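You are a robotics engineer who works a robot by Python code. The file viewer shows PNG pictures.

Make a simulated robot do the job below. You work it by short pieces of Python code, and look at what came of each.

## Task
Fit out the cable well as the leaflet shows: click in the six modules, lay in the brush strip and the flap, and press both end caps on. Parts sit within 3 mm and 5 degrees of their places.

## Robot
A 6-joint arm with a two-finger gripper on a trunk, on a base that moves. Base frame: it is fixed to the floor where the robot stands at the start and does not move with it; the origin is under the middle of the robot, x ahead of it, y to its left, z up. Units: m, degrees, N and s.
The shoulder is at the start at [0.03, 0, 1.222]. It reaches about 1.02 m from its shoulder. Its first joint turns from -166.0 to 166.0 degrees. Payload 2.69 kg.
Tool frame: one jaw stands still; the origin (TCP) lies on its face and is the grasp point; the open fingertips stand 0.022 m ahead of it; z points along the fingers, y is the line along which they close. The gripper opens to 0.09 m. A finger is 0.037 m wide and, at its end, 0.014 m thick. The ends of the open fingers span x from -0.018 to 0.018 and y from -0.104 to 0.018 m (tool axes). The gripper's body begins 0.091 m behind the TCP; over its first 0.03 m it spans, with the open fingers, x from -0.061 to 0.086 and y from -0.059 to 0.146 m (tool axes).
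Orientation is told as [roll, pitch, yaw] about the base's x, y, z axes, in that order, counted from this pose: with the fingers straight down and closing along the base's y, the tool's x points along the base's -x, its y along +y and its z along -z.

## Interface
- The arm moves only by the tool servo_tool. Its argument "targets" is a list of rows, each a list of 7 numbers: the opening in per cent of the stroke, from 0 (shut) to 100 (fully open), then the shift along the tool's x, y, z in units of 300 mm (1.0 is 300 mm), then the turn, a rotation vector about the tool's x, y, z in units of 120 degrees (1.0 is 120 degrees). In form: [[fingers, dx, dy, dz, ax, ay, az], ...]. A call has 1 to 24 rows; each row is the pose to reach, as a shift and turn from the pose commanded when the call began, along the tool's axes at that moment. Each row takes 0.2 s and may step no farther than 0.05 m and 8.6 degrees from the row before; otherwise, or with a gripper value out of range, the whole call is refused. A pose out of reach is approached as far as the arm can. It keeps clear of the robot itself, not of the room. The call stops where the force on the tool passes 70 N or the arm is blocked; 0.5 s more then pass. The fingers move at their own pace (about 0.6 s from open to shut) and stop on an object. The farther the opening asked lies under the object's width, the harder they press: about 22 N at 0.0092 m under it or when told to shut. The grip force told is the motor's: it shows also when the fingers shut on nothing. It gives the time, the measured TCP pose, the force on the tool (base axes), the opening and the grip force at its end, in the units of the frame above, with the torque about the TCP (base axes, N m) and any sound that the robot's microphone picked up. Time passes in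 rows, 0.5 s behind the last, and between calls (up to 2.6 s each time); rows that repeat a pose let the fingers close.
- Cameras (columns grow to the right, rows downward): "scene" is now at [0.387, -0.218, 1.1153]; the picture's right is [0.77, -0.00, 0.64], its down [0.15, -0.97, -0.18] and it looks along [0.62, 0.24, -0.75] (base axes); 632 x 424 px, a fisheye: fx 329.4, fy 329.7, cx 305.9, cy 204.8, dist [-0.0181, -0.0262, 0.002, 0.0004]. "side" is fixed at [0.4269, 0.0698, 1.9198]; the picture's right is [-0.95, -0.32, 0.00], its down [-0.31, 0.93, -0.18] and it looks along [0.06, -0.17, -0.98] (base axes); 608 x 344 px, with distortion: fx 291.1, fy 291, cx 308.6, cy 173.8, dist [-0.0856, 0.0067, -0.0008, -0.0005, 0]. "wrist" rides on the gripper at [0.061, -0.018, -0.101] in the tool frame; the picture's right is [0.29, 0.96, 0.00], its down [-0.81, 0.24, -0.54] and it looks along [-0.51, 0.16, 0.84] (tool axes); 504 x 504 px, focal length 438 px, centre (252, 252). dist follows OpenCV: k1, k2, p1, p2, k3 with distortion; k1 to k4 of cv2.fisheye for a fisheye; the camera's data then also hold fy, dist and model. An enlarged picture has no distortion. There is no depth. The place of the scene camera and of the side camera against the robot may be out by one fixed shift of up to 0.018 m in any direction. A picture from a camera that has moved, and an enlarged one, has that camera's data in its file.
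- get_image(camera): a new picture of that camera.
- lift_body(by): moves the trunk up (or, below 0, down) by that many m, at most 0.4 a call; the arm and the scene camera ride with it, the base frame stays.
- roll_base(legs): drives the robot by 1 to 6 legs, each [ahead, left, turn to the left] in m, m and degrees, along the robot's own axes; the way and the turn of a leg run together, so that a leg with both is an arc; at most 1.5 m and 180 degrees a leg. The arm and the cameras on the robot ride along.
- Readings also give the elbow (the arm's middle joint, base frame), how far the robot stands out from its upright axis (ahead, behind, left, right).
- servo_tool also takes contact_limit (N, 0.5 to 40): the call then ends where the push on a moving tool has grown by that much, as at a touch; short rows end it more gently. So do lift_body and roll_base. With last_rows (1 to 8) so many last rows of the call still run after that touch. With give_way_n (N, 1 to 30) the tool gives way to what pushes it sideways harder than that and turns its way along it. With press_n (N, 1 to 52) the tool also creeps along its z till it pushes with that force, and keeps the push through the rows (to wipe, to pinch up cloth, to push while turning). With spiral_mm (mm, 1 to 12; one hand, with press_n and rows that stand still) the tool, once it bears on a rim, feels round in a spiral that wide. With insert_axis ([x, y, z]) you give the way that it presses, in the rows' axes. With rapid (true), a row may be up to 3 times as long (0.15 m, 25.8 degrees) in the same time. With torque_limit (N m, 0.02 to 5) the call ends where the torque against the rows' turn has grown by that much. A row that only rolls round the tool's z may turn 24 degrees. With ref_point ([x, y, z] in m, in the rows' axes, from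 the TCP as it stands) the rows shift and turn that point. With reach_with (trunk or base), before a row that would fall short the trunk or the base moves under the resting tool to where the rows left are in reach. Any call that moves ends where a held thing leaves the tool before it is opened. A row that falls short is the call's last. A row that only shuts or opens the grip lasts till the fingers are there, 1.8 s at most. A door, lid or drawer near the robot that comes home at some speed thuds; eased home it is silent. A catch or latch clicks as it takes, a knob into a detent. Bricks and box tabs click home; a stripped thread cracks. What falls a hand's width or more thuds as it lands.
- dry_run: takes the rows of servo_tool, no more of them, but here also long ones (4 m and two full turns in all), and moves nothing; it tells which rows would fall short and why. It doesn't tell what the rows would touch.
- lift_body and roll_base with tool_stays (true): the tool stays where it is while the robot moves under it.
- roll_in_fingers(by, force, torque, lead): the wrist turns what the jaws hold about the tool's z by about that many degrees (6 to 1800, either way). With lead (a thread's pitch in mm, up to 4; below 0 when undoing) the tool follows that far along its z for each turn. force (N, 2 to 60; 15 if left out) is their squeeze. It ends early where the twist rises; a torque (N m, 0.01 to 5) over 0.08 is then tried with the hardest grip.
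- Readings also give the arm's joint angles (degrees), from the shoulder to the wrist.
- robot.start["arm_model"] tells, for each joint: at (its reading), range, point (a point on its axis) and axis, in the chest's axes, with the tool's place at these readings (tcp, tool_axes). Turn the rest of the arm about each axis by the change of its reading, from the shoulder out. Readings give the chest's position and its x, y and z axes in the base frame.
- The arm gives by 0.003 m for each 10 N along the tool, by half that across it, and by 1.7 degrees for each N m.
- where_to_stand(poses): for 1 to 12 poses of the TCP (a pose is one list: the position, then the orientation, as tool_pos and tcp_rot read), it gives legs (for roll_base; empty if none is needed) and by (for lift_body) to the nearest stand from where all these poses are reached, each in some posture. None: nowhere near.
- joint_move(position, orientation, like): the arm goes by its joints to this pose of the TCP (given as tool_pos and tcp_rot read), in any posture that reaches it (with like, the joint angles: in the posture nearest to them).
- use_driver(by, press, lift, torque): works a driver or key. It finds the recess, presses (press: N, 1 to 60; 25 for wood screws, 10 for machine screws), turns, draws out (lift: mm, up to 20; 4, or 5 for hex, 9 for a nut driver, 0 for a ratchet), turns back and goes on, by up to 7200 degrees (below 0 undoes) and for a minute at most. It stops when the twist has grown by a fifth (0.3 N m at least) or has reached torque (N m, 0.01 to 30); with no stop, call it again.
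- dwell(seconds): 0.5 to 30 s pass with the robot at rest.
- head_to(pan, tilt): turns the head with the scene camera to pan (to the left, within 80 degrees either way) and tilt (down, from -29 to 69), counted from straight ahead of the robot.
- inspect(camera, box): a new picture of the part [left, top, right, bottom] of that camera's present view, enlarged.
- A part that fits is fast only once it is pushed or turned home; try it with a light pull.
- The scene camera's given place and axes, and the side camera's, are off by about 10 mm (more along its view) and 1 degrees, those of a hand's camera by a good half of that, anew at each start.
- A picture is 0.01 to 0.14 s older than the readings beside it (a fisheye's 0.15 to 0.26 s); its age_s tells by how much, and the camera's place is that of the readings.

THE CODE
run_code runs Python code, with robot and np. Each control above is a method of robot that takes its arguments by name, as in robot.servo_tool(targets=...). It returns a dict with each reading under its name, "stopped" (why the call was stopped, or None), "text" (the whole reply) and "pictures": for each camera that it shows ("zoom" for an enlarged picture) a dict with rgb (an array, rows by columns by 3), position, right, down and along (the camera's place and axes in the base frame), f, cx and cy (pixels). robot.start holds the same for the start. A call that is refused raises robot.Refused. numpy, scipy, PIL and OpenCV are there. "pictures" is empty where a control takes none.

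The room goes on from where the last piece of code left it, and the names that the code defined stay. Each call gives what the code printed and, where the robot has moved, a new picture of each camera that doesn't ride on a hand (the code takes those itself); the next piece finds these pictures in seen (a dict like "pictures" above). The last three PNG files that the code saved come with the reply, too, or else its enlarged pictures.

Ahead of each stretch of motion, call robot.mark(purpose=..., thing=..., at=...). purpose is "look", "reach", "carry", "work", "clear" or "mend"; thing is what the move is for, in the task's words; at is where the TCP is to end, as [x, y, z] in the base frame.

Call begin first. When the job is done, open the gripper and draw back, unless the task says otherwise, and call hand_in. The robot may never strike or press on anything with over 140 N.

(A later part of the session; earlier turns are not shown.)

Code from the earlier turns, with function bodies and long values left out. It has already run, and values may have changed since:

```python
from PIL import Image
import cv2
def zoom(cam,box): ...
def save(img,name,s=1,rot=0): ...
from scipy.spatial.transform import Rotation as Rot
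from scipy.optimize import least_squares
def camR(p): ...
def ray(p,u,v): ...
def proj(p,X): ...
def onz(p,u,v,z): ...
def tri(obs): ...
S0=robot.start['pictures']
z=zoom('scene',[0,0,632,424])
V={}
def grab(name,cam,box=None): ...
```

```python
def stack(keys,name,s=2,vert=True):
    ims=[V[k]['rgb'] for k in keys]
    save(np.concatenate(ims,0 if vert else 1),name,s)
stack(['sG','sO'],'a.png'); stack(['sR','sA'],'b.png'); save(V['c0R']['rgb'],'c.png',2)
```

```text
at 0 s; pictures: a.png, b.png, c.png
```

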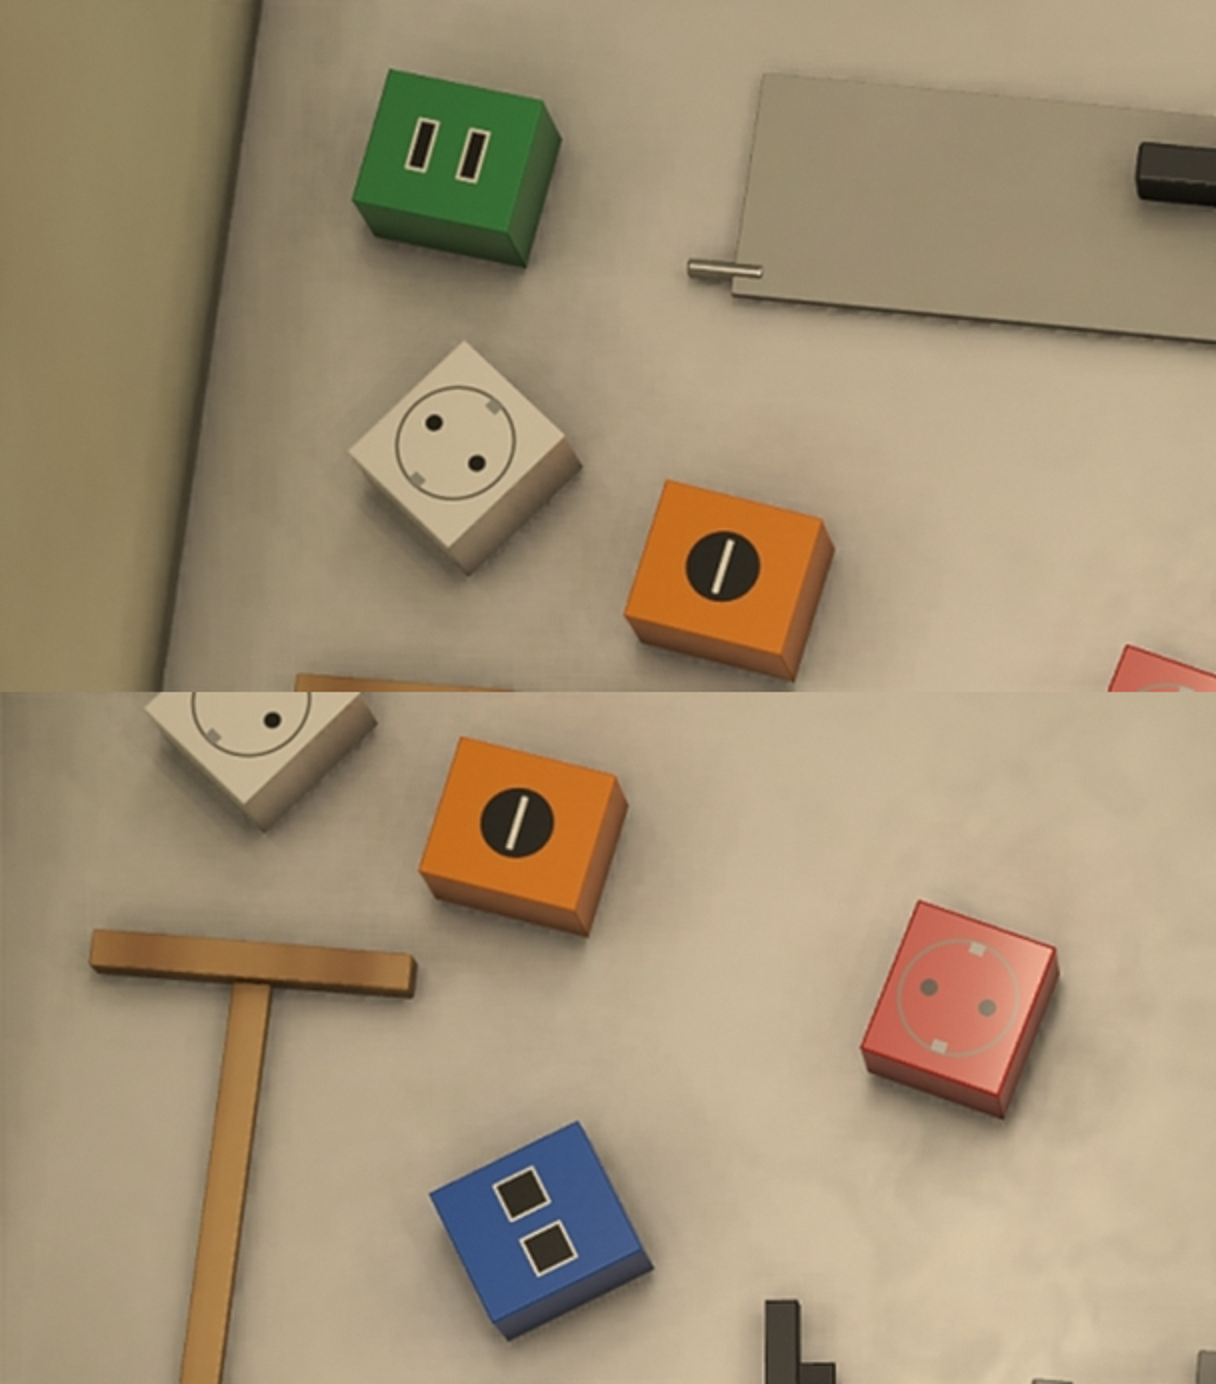

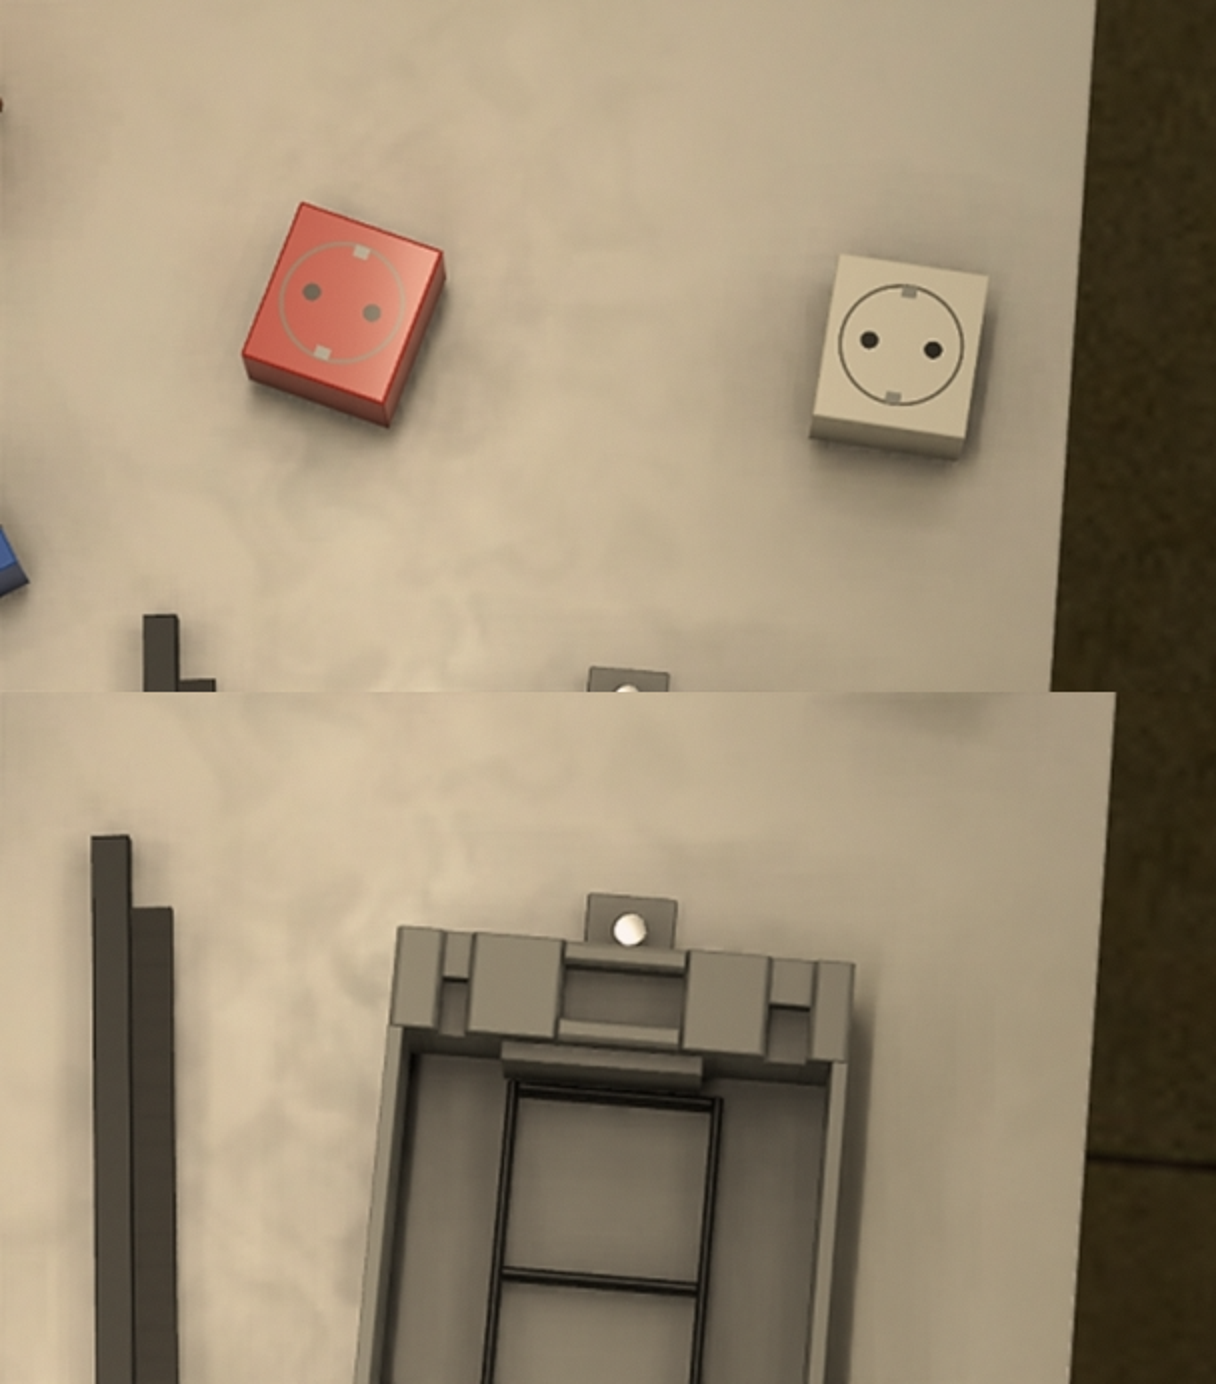

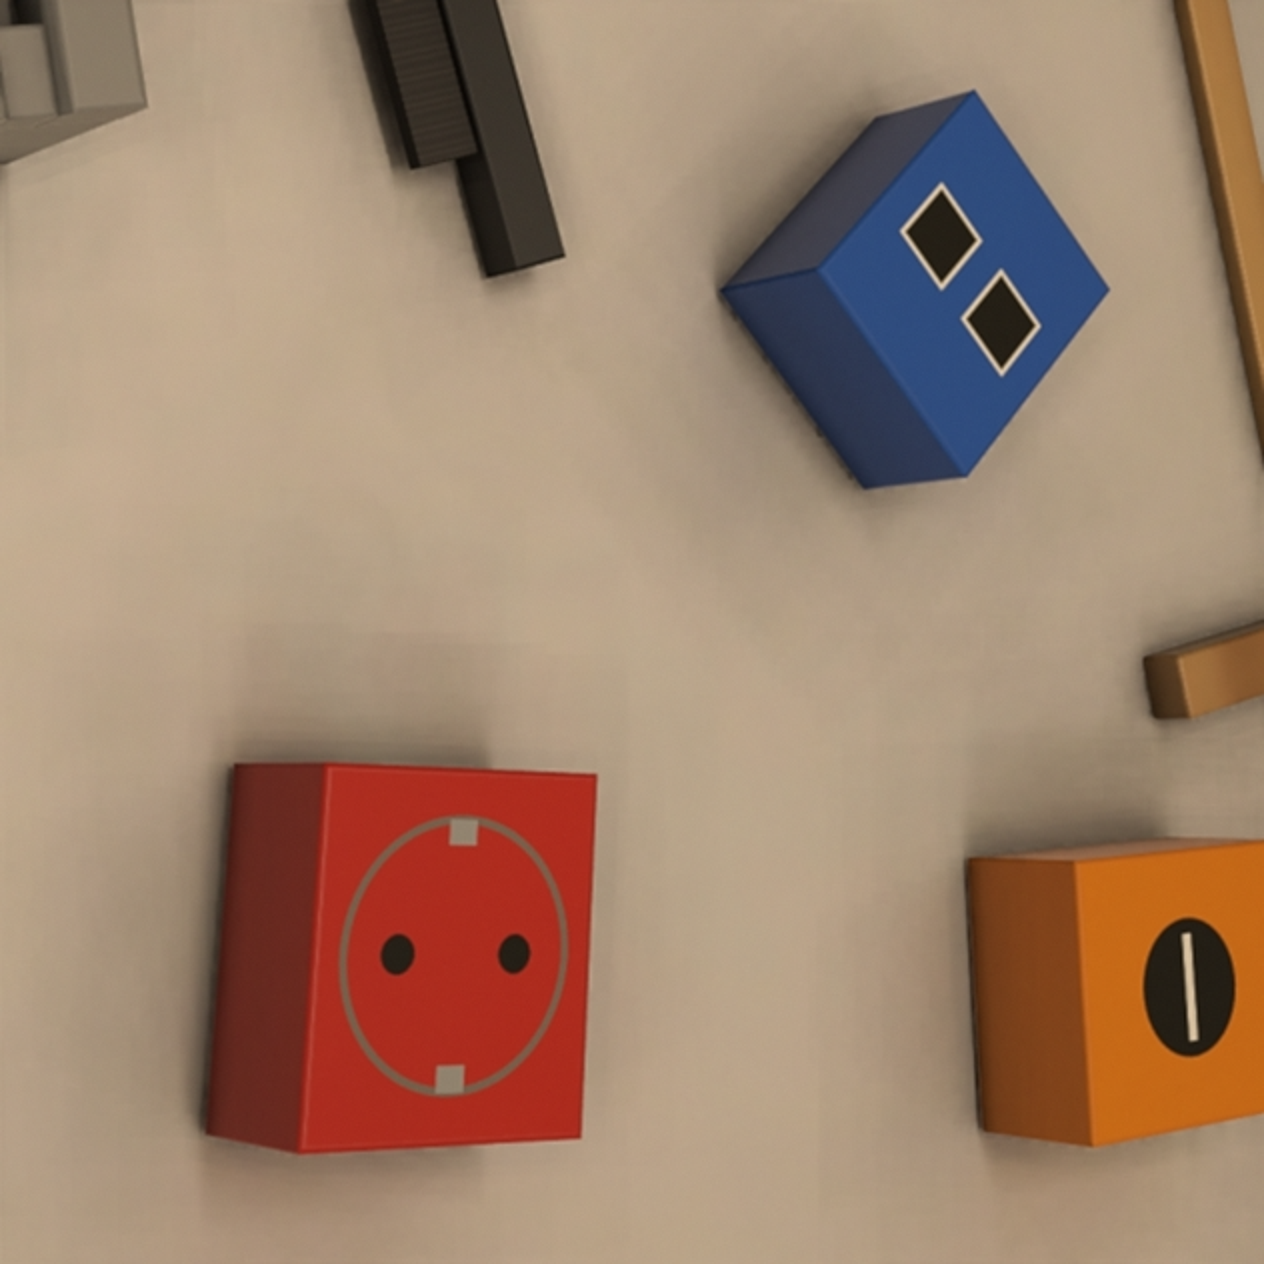

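```python
save(V['c0G']['rgb'],'a.png',2); save(V['w0G']['rgb'],'b.png',2); save(V['c0W']['rgb'],'c.png',2)
```

```text
at 0 s; pictures: a.png, b.png, c.png
```

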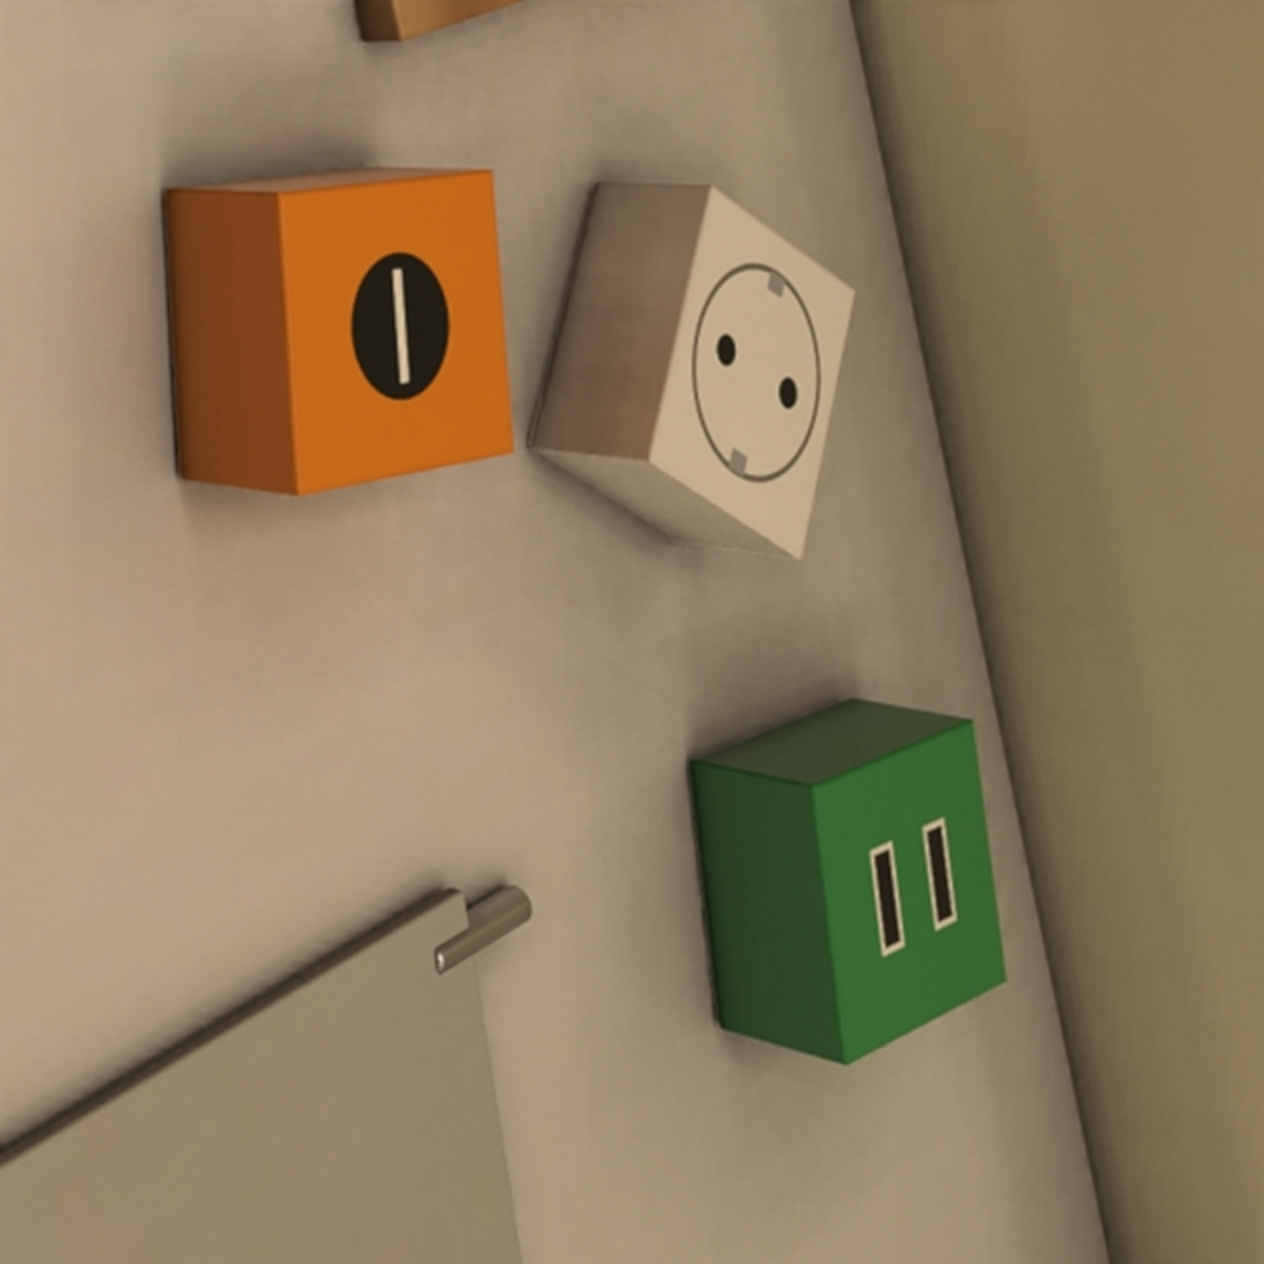

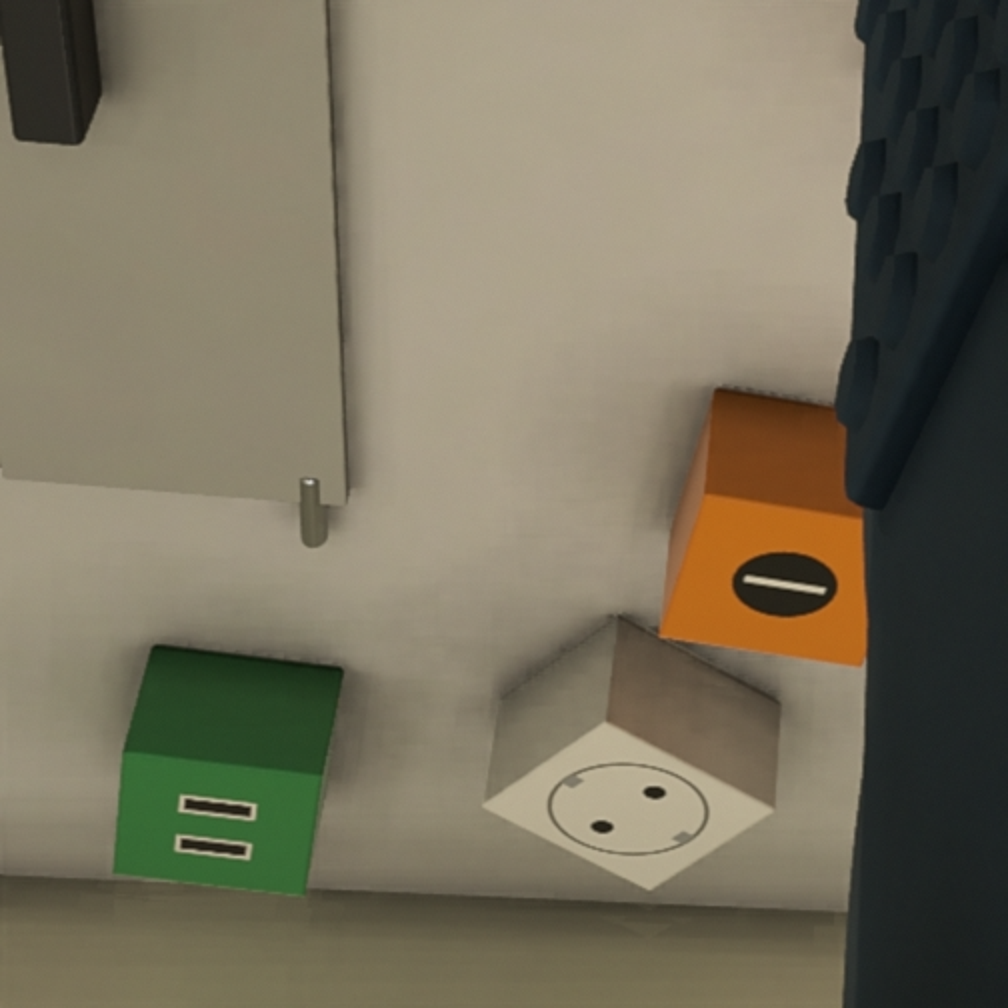

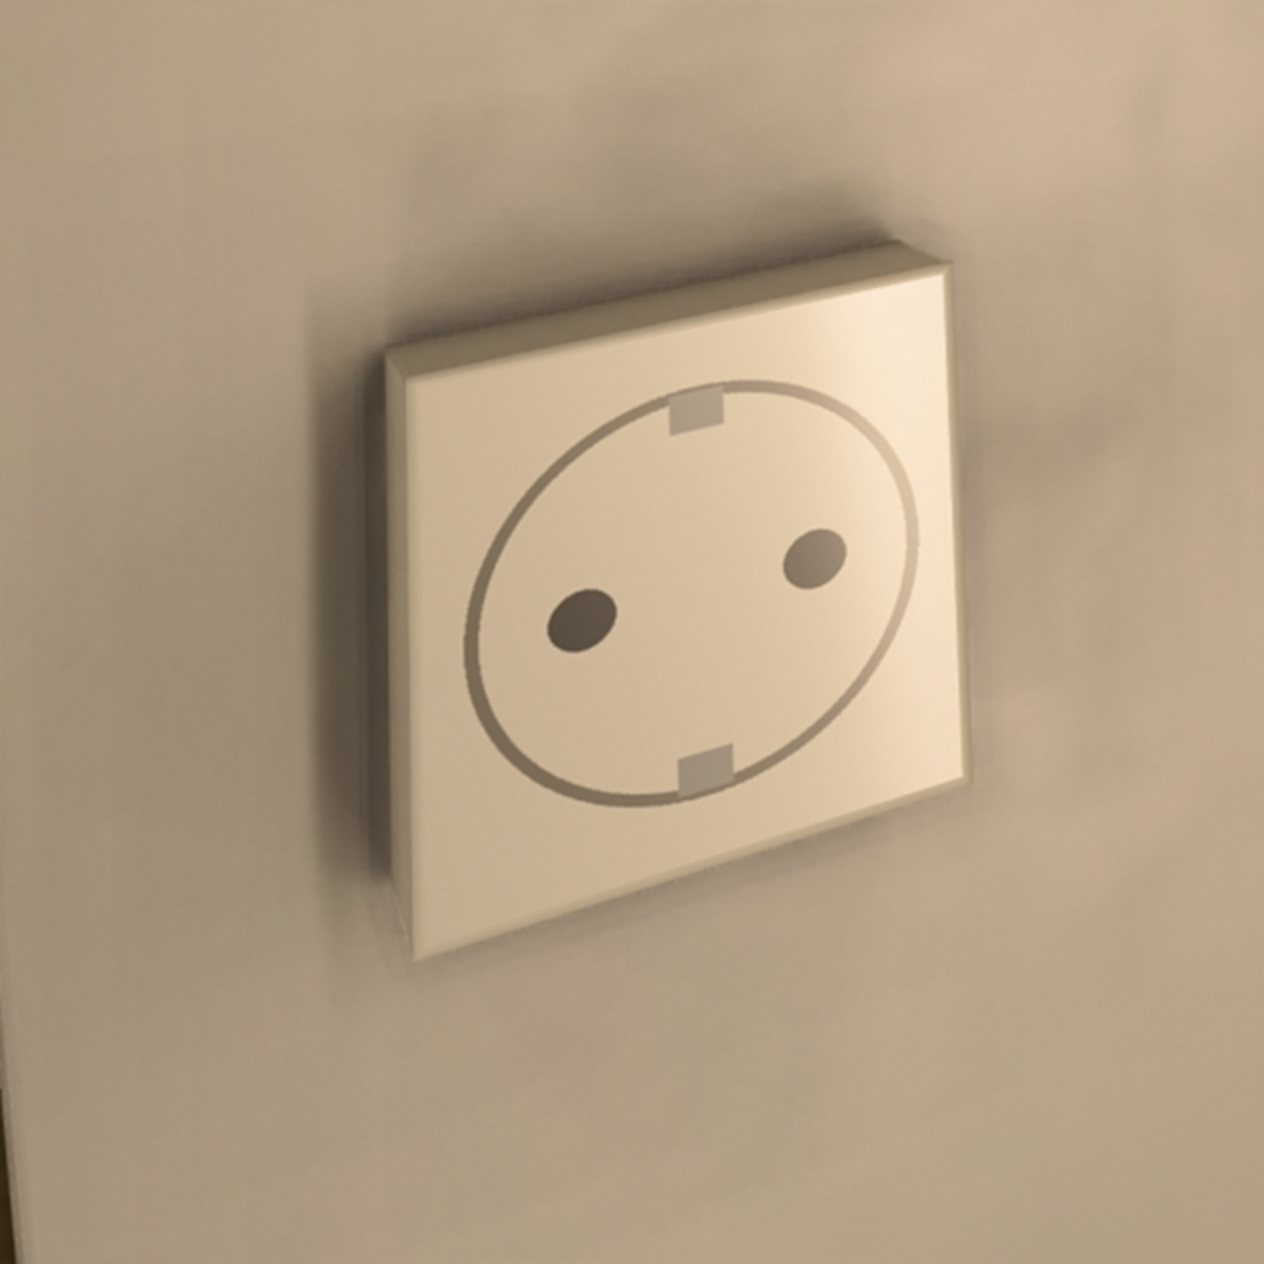

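```python
P={};SIG={};P0={}
def par(n,v,s=None):
    P[n]=float(v);P0[n]=float(v)
    if s is not None: SIG[n]=s
for c,st,sr in [('side',0.015,1.0),('scene',0.012,1.0),('wrist',0.005,0.6)]:
    for a in 'xyz': par(c+'_t'+a,0,st); par(c+'_r'+a,0,np.radians(sr))
par('zt',0.75);par('A',0.05);par('B',0.045);par('H',0.028)
def cor(p,Q=None):
    Q=Q or P; c=p['cam']; R=camR(p); 
    u_,_,v_=np.linalg.svd(R); R=u_@v_
    q=dict(p); q['position']=np.array(p['position'])+R@np.array([Q[c+'_t'+a] for a in 'xyz'])
    R2=R@Rot.from_rotvec([Q[c+'_r'+a] for a in 'xyz']).as_matrix()
    q['right'],q['down'],q['along']=R2.T; return q
def loc(o,pts,Q):
    pts=np.atleast_2d(np.array(pts,float)); t=Q[o+'_a']; c,s=np.cos(t),np.sin(t)
    return np.stack([Q[o+'_x']+c*pts[:,0]-s*pts[:,1],Q[o+'_y']+s*pts[:,0]+c*pts[:,1],Q['zt']+pts[:,2]],1)
picks={
'green':{'sG':([(390,69),(543,100),(509,233),(352,201)],[(562,138),(526,268),(375,236)]),'c0G':([(972,720),(1005,980),(846,1064),(813,786)],[(692,762),(722,1029),(853,698)]),'w0G':([(123,752),(323,772),(305,895),(114,873)],[(154,646),(343,668)])},
'white2':{'sG':([(464,340),(565,436),(449,547),(348,452)],[(583,466),(467,575)]),'c0G':([(711,185),(855,291),(801,559),(649,461)],[(598,184),(531,446)]),'w0G':([(607,721),(775,809),(650,890),(483,805)],[(618,616),(781,704)])},
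'orange':{'sG':([(667,480),(822,518),(781,654),(624,614)],[(835,548),(794,682)]),'c0G':([(279,193),(492,170),(513,452),(298,495)],[(166,189),(182,478)]),'w0G':([(704,493),(660,636),(863,665)],[(715,390)]),'c0R':([(1076,861),(1092,1146)],[(969,858),(984,1130)])},
'red':{'sO':([(919,208),(1056,256),(998,403),(860,355)],[(1004,426),(868,379)]),'c0R':([(328,764),(597,774),(581,1138),(300,1153)],[(235,764),(207,1134)])},
'blue':{'sO':([(578,429),(640,557),(492,629),(429,502)],[(654,576),(508,648)]),'c0R':([(974,90),(1110,290),(966,477),(819,268)],[(876,118),(722,290),(865,489)])},
'white1':{'sR':([(839,254),(989,276),(966,438),(813,415)],[(809,437),(960,459)]),'c0W':([(405,377),(952,262),(971,781),(414,961)],[(386,352),(899,240)])}}
def mcorners(o,Q,top):
    a,b=Q['A']/2,Q['B']/2; z=Q['H'] if top else 0
    return loc(o,[(a,b,z),(-a,b,z),(-a,-b,z),(a,-b,z)],Q)
OBS=[]  # (view, fn(Q)->3D, uv, sigma)
init={'green':8,'white2':-119,'orange':4,'red':-90,'blue':45,'white1':-80}
for o,d in picks.items():
    k=[k for k in d if k[0]=='s'][0]
    T=np.array([onz(V[k],u/2,v/2,0.778) for u,v in d[k][0]]); c=T.mean(0)
    e1,e2=T[1]-T[0],T[2]-T[1]; e=e1 if np.linalg.norm(e1)>np.linalg.norm(e2) else e2
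    par(o+'_x',c[0]);par(o+'_y',c[1]);par(o+'_a',np.arctan2(e[1],e[0])%np.pi)
    print(o,c,np.linalg.norm(e1),np.linalg.norm(e2),np.degrees(P[o+'_a']))
    for k,(tp,bt) in d.items():
        C=proj(V[k],mcorners(o,P,True)); off=np.mean(tp,0)/2-C.mean(0) if len(tp)==4 else None
        if off is None:
            off=lastoff[k] if 'lastoff' in globals() and k in lastoff else np.zeros(2)
        else:
            lastoff=globals().get('lastoff',{}); lastoff[k]=off
        for top,L in ((True,tp),(False,bt)):
            C=proj(V[k],mcorners(o,P,top))+off
            for uv in L:
                i=int(np.argmin(np.linalg.norm(C-np.array(uv)/2,axis=1)))
                OBS.append((k,(lambda Q,o=o,top=top,i=i:mcorners(o,Q,top)[i]),np.array(uv)/2,0.7))
def solve(names=None,obs=None):
    obs=OBS if obs is None else obs
    names=names or list(P)
    def res(x):
        Q=dict(P);Q.update(zip(names,x)); C={k:cor(V[k],Q) for k in set(o[0] for o in obs)}
        r=[(proj(C[k],f(Q))[0]-uv)/s for k,f,uv,s in obs]
        return np.concatenate(r+[[(Q[n]-P0[n])/SIG[n] for n in names if n in SIG]])
    s=least_squares(res,[P[n] for n in names],loss='soft_l1',x_scale=0.001)
    P.update(zip(names,s.x)); r=s.fun[:2*len(obs)].reshape(-1,2)
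    print('rms',np.sqrt((r**2).mean()),'bad',[(obs[i][0],obs[i][2]*2,r[i].round(1)) for i in np.where(np.abs(r).max(1)>3)[0]])
    return dict(zip(names,np.sqrt(np.diag(np.linalg.pinv(s.jac.T@s.jac)))))
sd=solve()
for n in P: 
    k=57.3 if n.endswith('_a') or '_r' in n else 1000
    print(n,round(P[n]*k,2),round(sd[n]*k,2),end=' | ')
```

```text
green [ 0.8879 -0.3659  0.778 ] 0.049580675568007895 0.04539790100265861 6.210235318330506
white2 [ 0.8508 -0.2761  0.778 ] 0.04524034507776691 0.049622023092136085 64.89443563087163
orange [ 0.759  -0.2648  0.778 ] 0.049575941911115154 0.04513475642501846 4.016272804434308
red [ 0.6116 -0.2547  0.778 ] 0.044901179995866625 0.049814946640763 88.02919997358387
blue [ 0.7101 -0.1476  0.778 ] 0.0446897571553339 0.04928683617352684 45.293758951878885
white1 [ 0.45  -0.294  0.778] 0.04503638785010168 0.05043850161533052 99.62032897240498
rms 0.6368576869700765 bad [('c0W', array([386., 352.]), array([-0.5, -3.9]))]
side_tx -4.48 8.31 | side_rx -0.48 0.21 | side_ty -5.31 7.51 | side_ry -0.2 0.26 | side_tz 1.97 13.99 | side_rz 0.47 0.52 | scene_tx 12.57 5.33 | scene_rx 0.25 0.34 | scene_ty 7.82 5.46 | scene_ry -0.28 0.13 | scene_tz 5.91 5.84 | scene_rz 0.2 0.4 | wrist_tx 2.14 5.19 | wrist_rx -0.11 0.18 | wrist_ty -1.82 5.24 | wrist_ry 0.01 0.31 | wrist_tz -1.18 4.73 | wrist_rz -0.46 0.44 | zt 749.55 9.78 | A 49.94 0.88 | B 44.99 0.8 | H 26.15 0.48 | green_x 892.16 11.96 | green_y -361.64 7.61 | green_a 5.52 0.55 | white2_x 856.36 11.37 | white2_y -272.07 7.35 | white2_a 64.14 0.55 | orange_x 764.28 9.93 | orange_y -259.76 6.83 | orange_a 3.07 0.54 | red_x 617.3 7.82 | red_y -248.56 6.14 | red_a 87.93 0.55 | blue_x 716.73 9.34 | blue_y -142.72 7.15 | blue_a 45.04 0.55 | white1_x 455.62 5.94 | white1_y -286.86 5.52 | white1_a 98.8 0.54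 |
at 0 s; pictures: none, as the robot has not moved
```

```python
def T(*obs): return tri([(cor(V[k]),u/2,v/2) for k,u,v in obs])
print('back top',T(('sA',398,235),('c0A',1143,778)))
print('front top',T(('sA',855,272),('c0A',246,858),('w0A',418,262)))
print('front bot',T(('c0A',200,906),('w0A',346,115)), onz(cor(V['c0A']),1025/2,826/2,P['zt']))
def ortho(keys,o,ang,z,xr,yr,res=0.0002,Q=None):
    # picture: right = -local y, up = local x
    xs=np.arange(xr[1],xr[0],-res); ys=np.arange(yr[1],yr[0],-res)
    X,Y=np.meshgrid(xs,ys,indexing='ij'); c,s=np.cos(ang),np.sin(ang)
    W=np.stack([o[0]+c*X-s*Y,o[1]+s*X+c*Y,np.full_like(X,z)],-1).reshape(-1,3)
    out=np.zeros(X.shape+(3,),np.uint8)
    for k in keys:
        p=cor(V[k],Q); uv=proj(p,W).reshape(X.shape+(2,)).astype(np.float32)-0.5
        fr=((W-p['position'])@p['along']).reshape(X.shape)>0
        h,w=p['rgb'].shape[:2]; m=fr&(uv[...,0]>=0)&(uv[...,0]<w-1)&(uv[...,1]>=0)&(uv[...,1]<h-1)
        im=cv2.remap(p['rgb'],uv[...,0],uv[...,1],cv2.INTER_CUBIC); out[m]=im[m]
    return out
def grid(im,xr,yr,res,step,lab=1000):
    im=im.copy()
    for x in np.arange(np.ceil(xr[0]/step),xr[1]/step)*step:
        r=int(round((xr[1]-x)/res)); ov=im.copy(); cv2.line(ov,(0,r),(im.shape[1],r),(0,255,255),1); im=cv2.addWeighted(ov,.3,im,.7,0); cv2.putText(im,str(int(round(x*lab))),(2,r-2),0,0.4,(0,255,255),1)
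    for y in np.arange(np.ceil(yr[0]/step),yr[1]/step)*step:
        r=int(round((yr[1]-y)/res)); ov=im.copy(); cv2.line(ov,(r,0),(r,im.shape[0]),(0,255,255),1); im=cv2.addWeighted(ov,.3,im,.7,0); cv2.putText(im,str(int(round(y*lab))),(r+2,12),0,0.4,(0,255,255),1)
    return im
xr,yr=(0.2,1.05),(-0.65,0.55)
save(grid(ortho(['sAll','sA','sM','sB','sCap','sG','sO','sR','sF1','sF2'],(0,0),0,0.752,xr,yr,0.0008),xr,yr,0.0008,0.05),'a.png')
grab('c0all','scene',[0,0,632,424])
for nm,a,b in [('top right',(819,516),(433/2,346/2)),('top left',(748,235),(396/2,612/2)),('foot right',(607,577),(546/2,376/2)),('foot left',(567,347),(526/2,582/2))]:
    zz=dict(zoom('side',[150,0,450,344])); zz['cam']='side'
    print(nm,tri([(cor(V['c0all']),a[0]/2,a[1]/2),(cor(zz),*b)]))
save(V['c0all']['rgb'],'b.png',1); save(zz['rgb'],'c.png',1)
```

```text
back top (array([ 0.5563, -0.1393,  0.7914]), [0.0003, 0.0003])
front top (array([ 0.441 , -0.1665,  0.7935]), [0.0005, 0.0009, 0.0005])
front bot (array([ 0.4411, -0.1663,  0.7489]), [0.0002, 0.0002]) [ 0.5552 -0.1396  0.7496]
top right (array([0.7949, 0.0099, 1.0134]), [0.0005, 0.0005])
top left (array([0.6965, 0.4157, 1.0152]), [0.0009, 0.0009])
foot right (array([ 0.6476, -0.0211,  0.7499]), [0.0025, 0.0025])
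foot left (array([0.5495, 0.3834, 0.754 ]), [0.0046, 0.0046])
at 0 s; pictures: a.png, b.png, c.png
```

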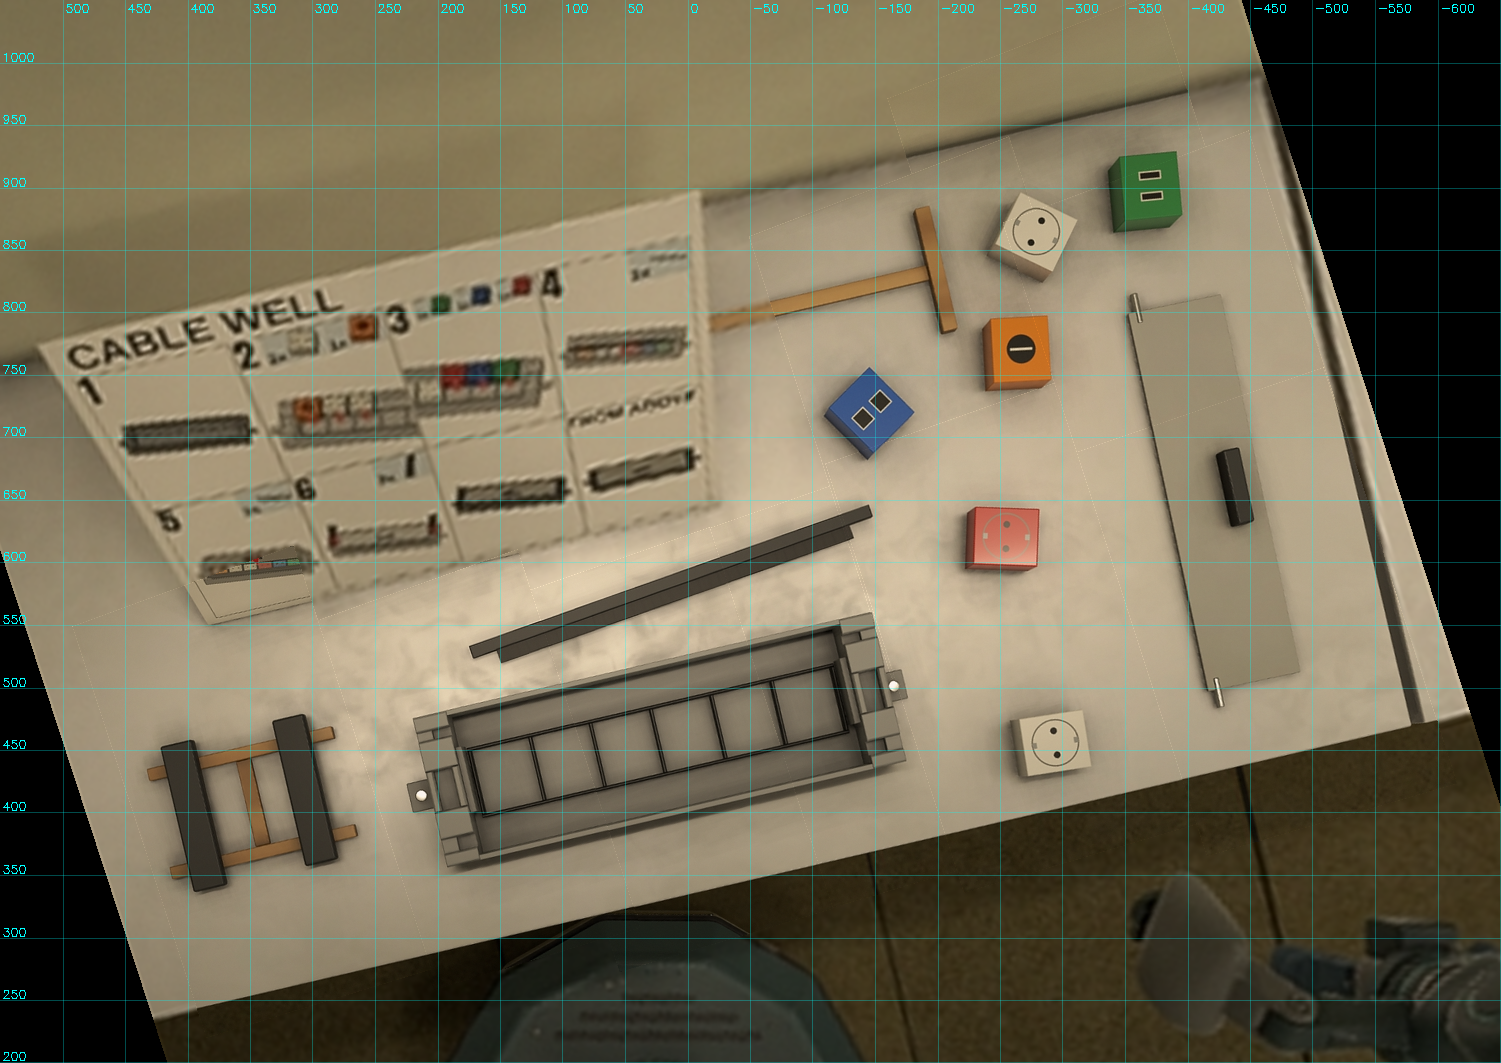

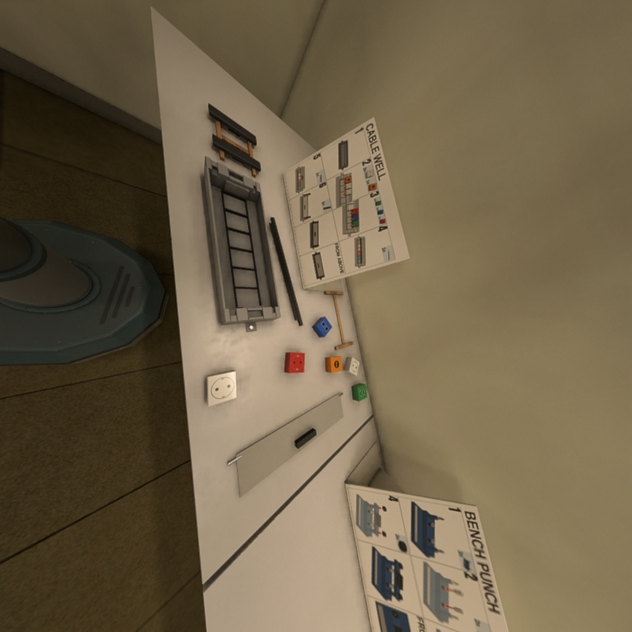

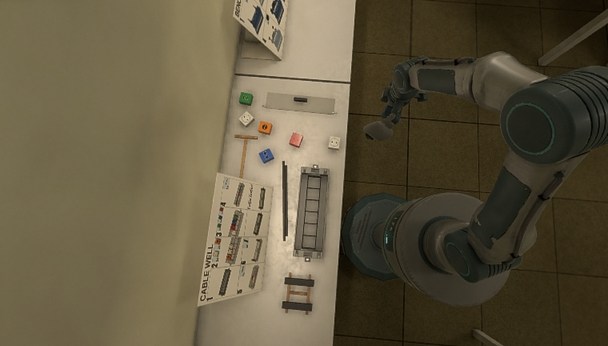

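```python
par('well_x',0.457);par('well_y',0.024);par('well_a',np.radians(13.3))
def W(X,Y,z): return loc('well',[(X,Y,z)],P)[0]
def toW(p):
    t=P['well_a'];d=np.array(p)[:2]-[P['well_x'],P['well_y']]; return np.array([np.cos(t)*d[0]+np.sin(t)*d[1],-np.sin(t)*d[0]+np.cos(t)*d[1],p[2]-P['zt']])
z=grab('sT','side',[335,170,535,320]); im=z['rgb'].copy(); im=np.array(Image.fromarray(im).resize((1216,692),Image.BICUBIC))
th=np.linspace(0,2*np.pi,100)
for zz,r,col in [(0.95,0.18,(255,0,0)),(0.15,0.27,(0,255,0)),(1.05,0.1,(0,255,255))]:
    uv=proj(cor(z),np.stack([r*np.cos(th),r*np.sin(th),0*th+zz],1))*2
    cv2.polylines(im,[uv.astype(np.int32)],True,col,1)
save(im,'a.png')
def pose(p,yaw): return [float(p[0]),float(p[1]),float(p[2]),0,0,float(yaw)]
poses=[pose((0.867,-0.364,0.775),95.5),pose((0.845,-0.295,0.775),154),pose(W(-0.025,0.125,0.03),103.3),pose(W(-0.025,0,0.03),103.3),pose(W(-0.025,-0.125,0.03),103.3),pose(W(0.03,0.39,0.04),13.3),pose(W(-0.04,0,0.06),-76.7),pose((0.66,-0.43,0.78),13)]
for sub in (poses,poses[:5],poses[:1],poses[2:]):
    print(robot.where_to_stand(poses=sub)['text'])
```

```text
legs: [[0.15, -0.225, 0.0]]
by: -0.2
legs: [[0.225, -0.3, 0.0]]
by: 0.0
legs: [[0.3, -0.3, 0.0]]
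by: 0.1
legs: [[0.075, -0.15, 0.0]]
by: -0.1
at 0 s; pictures: scene, side, a.png
```

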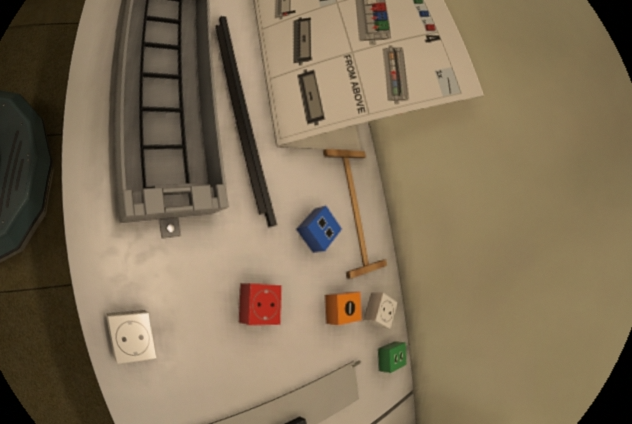

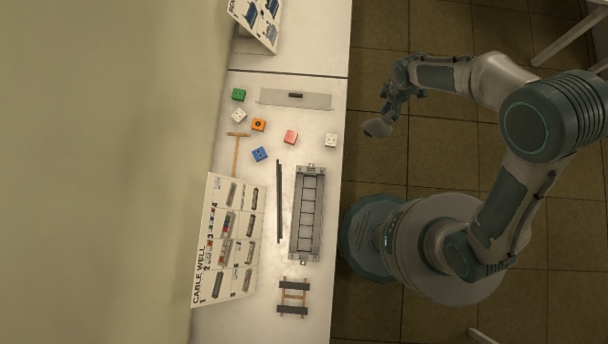

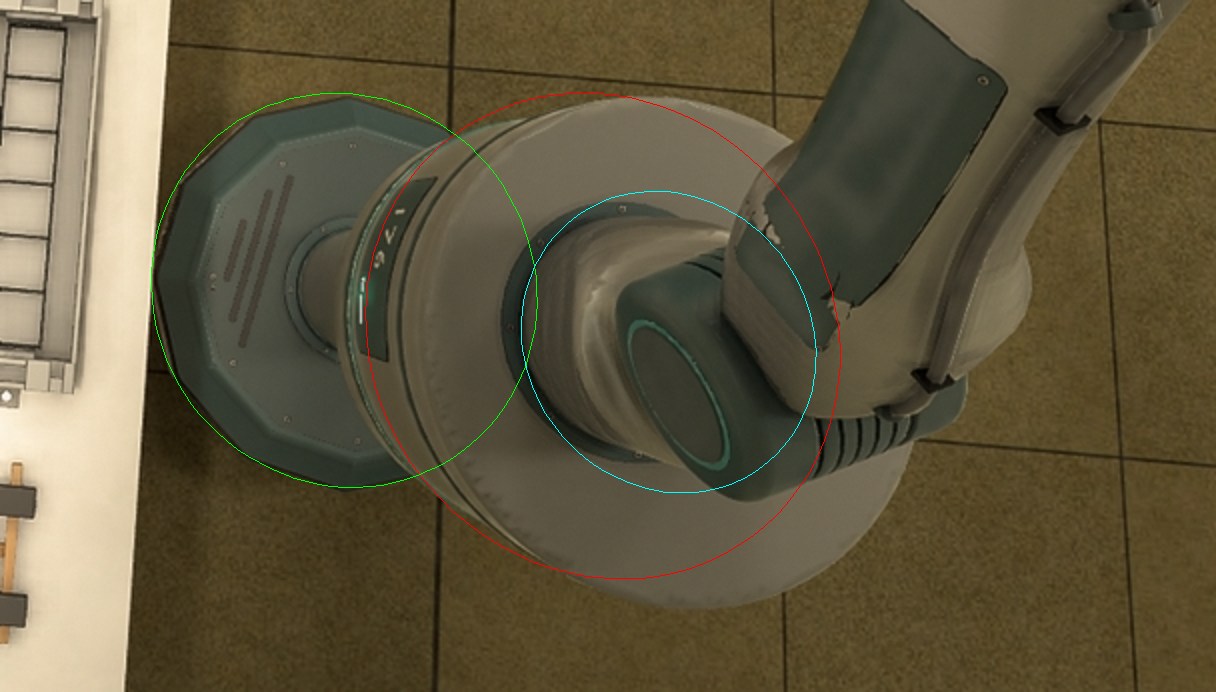

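```python
R0=np.diag([-1.,1,-1])
def Rof(rot): return Rot.from_euler('xyz',rot,degrees=True).as_matrix()@R0
ST={'r':robot.start,'open':100.}
def upd(r,show=True):
    ST['r']=r
    if show: print('t',r['time_s'],'pos',r['tool_pos'],'rot',r['tcp_rot'],'F',r['wrist_force'],'T',r['torque'],'w',r['grip_width'],r['gripper_force'],'stop',r['stopped'],'j',r['joint angles'])
    known=('time_s','tool_pos','tcp_rot','wrist_force','torque','grip_width','gripper_force','joint angles','elbow','trunk travel','robot x','stands out','chest','head pan')
    ex=[l for l in r['text'].split('\n') if not l.startswith(known)]
    if ex: print('  >>',ex)
    return r
def cur(): return np.array(ST['r']['tool_pos'],float),Rof(ST['r']['tcp_rot'])
def rows_for(poses,ref=None):
    p0,Rc=ref or cur(); rows=[]
    for p,R,o in poses:
        rows.append([float(np.clip(o,0,100))]+list(Rc.T@(p-p0)/0.3)+list(Rot.from_matrix(Rc.T@R).as_rotvec(degrees=True)/120))
    return [[float(x) for x in r] for r in rows]
def plan(wps,w=38.,sm=0.4):
    # wps: (pos,yaw,opening mm or None,speed)
    p0,Rc=cur(); rot=ST['r']['tcp_rot']; y0=ST.get('yaw',rot[2]); y0=rot[2]+360*round((y0-rot[2])/360)
    K=[np.r_[p0,rot[0],rot[1],y0,ST['open']]];Ts=[0]
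    for p,yaw,o,v in wps:
        k=np.r_[p,0,0,K[-1][5] if yaw is None else yaw,K[-1][6] if o is None else o/0.9]
        Ts.append(Ts[-1]+max(np.linalg.norm(k[:3]-K[-1][:3])/v,abs(k[5]-K[-1][5])/w,0.02));K.append(k)
    K=np.array(K);n=int(np.ceil((Ts[-1]+sm)/0.2-1e-6));out=[]
    for i in range(1,n+1):
        t=i*(Ts[-1]+sm)/n; tt=np.linspace(t-sm,t,21)
        k=np.array([np.interp(tt,Ts,K[:,j]).mean() for j in range(7)]); out.append(k)
    return out
def toposes(ks): return [(k[:3],Rof(k[3:6]),k[6]) for k in ks]
def go(wps,w=38.,sm=0.4,dry=False,hold=0,**kw):
    ks=plan(wps,w,sm); ks+= [ks[-1]]*hold
    if dry:
        idx=np.unique(np.linspace(0,len(ks)-1,min(24,len(ks))).astype(int))
        print(len(ks),'rows;',robot.dry_run(targets=rows_for(toposes([ks[i] for i in idx])))['text']); return ks
    ref=None
    nb=int(np.ceil(len(ks)/24)); m=int(np.ceil(len(ks)/nb))
    for b in range(nb):
        part=ks[b*m:(b+1)*m]
        r=upd(robot.servo_tool(targets=rows_for(toposes(part),ref),**kw),b==nb-1)
        ST['open']=part[-1][6];ST['yaw']=part[-1][5]
        if r['stopped']: print('STOPPED',r['stopped'],r['tool_pos']);break
        ref=toposes(part)[-1][:2]
    return r
robot.mark(purpose='reach',thing='orange module',at=[0.735,-0.261,0.785])
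r=upd(robot.roll_base(legs=[[0.12,-0.29,0]])); print(r['text'])
```

```text
t 2.5 pos [0.4393, -0.6466, 1.0391] rot [0.2, 0.1, 0.2] F [0.5, -0.5, -0.1] T [0.0, -0.03, 0.0] w 0.0897 0.1 stop None j [51.8, 26.4, 0.0, 119.6, 0.0, 34.0, -51.8]
time_s: 2.5
tool_pos: [0.4393, -0.6466, 1.0391]
tcp_rot: [0.2, 0.1, 0.2]
wrist_force: [0.5, -0.5, -0.1]
torque: [0.0, -0.03, 0.0]
grip_width: 0.0897
gripper_force: 0.1
joint angles: [51.8, 26.4, 0.0, 119.6, 0.0, 34.0, -51.8]
elbow: [0.2877, -0.4559, 1.5659]
trunk travel left (down, up): [-0.291, 0.249]
robot x, y, heading: [0.1207, -0.2871, 0.7]
stands out: [0.401, 0.27, 0.27, 0.469]
chest position: [0.1239, -0.2889, 1.2231]
chest axes: [[1.0, 0.0062, -0.002], [-0.0062, 1.0, 0.0022], [0.002, -0.0022, 1.0]]
head pan, tilt: [-39.5, -13.8]
at 2 s; pictures: scene, side
```

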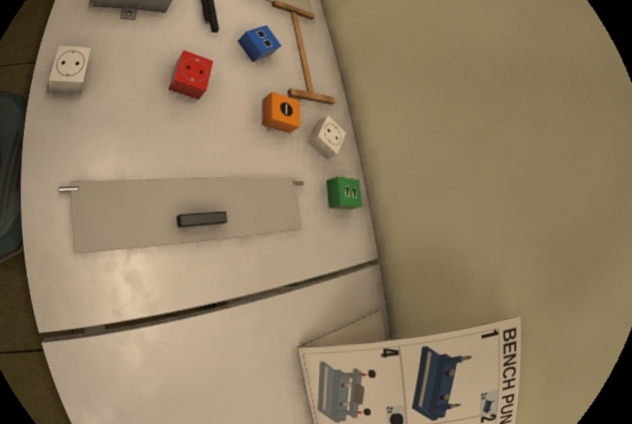

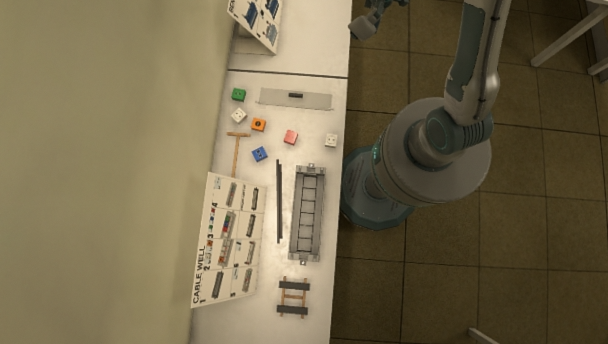

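```python
def intool(p,r):
    R=Rof(r['tcp_rot']); return R.T@(p['position']-np.array(r['tool_pos'])), Rot.from_matrix(R.T@camR(p)).as_euler('xyz',degrees=True)
grab('c1G','scene',[240,10,380,220]);grab('c1F','scene',[50,150,310,270]);grab('c1R','scene',[40,0,220,110]);grab('w1','wrist');grab('c1','scene')
print(intool(S0['scene'],robot.start),intool(V['c1'],ST['r']))
print(intool(S0['wrist'],robot.start),intool(V['w1'],ST['r']))
rr=robot.get_image(camera='wrist'); print(rr.keys()); print(rr['text'])
def grasp_xy(o,yaw,gap=0.003):
    R=Rof([0,0,yaw]); return np.array([P[o+'_x'],P[o+'_y'],0])+R[:,1]*(P['A']/2+gap)
g=grasp_xy('orange',93); print(g)
ks=go([(g+[0,0,0.86],93,62,0.22)],dry=True)
save(V['w1']['rgb'],'a.png',1.5); save(V['c1F']['rgb'],'b.png',2)
```

```text
(array([-0.0722,  0.1436, -0.0762]), array([  13.8202,   39.5356, -179.9559])) (array([-0.0712,  0.144 , -0.0753]), array([ 13.692 ,  39.4581, 179.8114]))
(array([ 0.0626, -0.0183, -0.1011]), array([-32.4745,  -0.0432,  73.2338])) (array([ 0.0622, -0.0186, -0.101 ]), array([-32.3769,  -0.0213,  73.1423]))
dict_keys(['stopped', 'text', 'taken', 'pictures'])
taken
[ 0.7363 -0.2612  0.    ]
15 rows; every row is in reach
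at 2 s; pictures: scene, side, a.png, b.png
```

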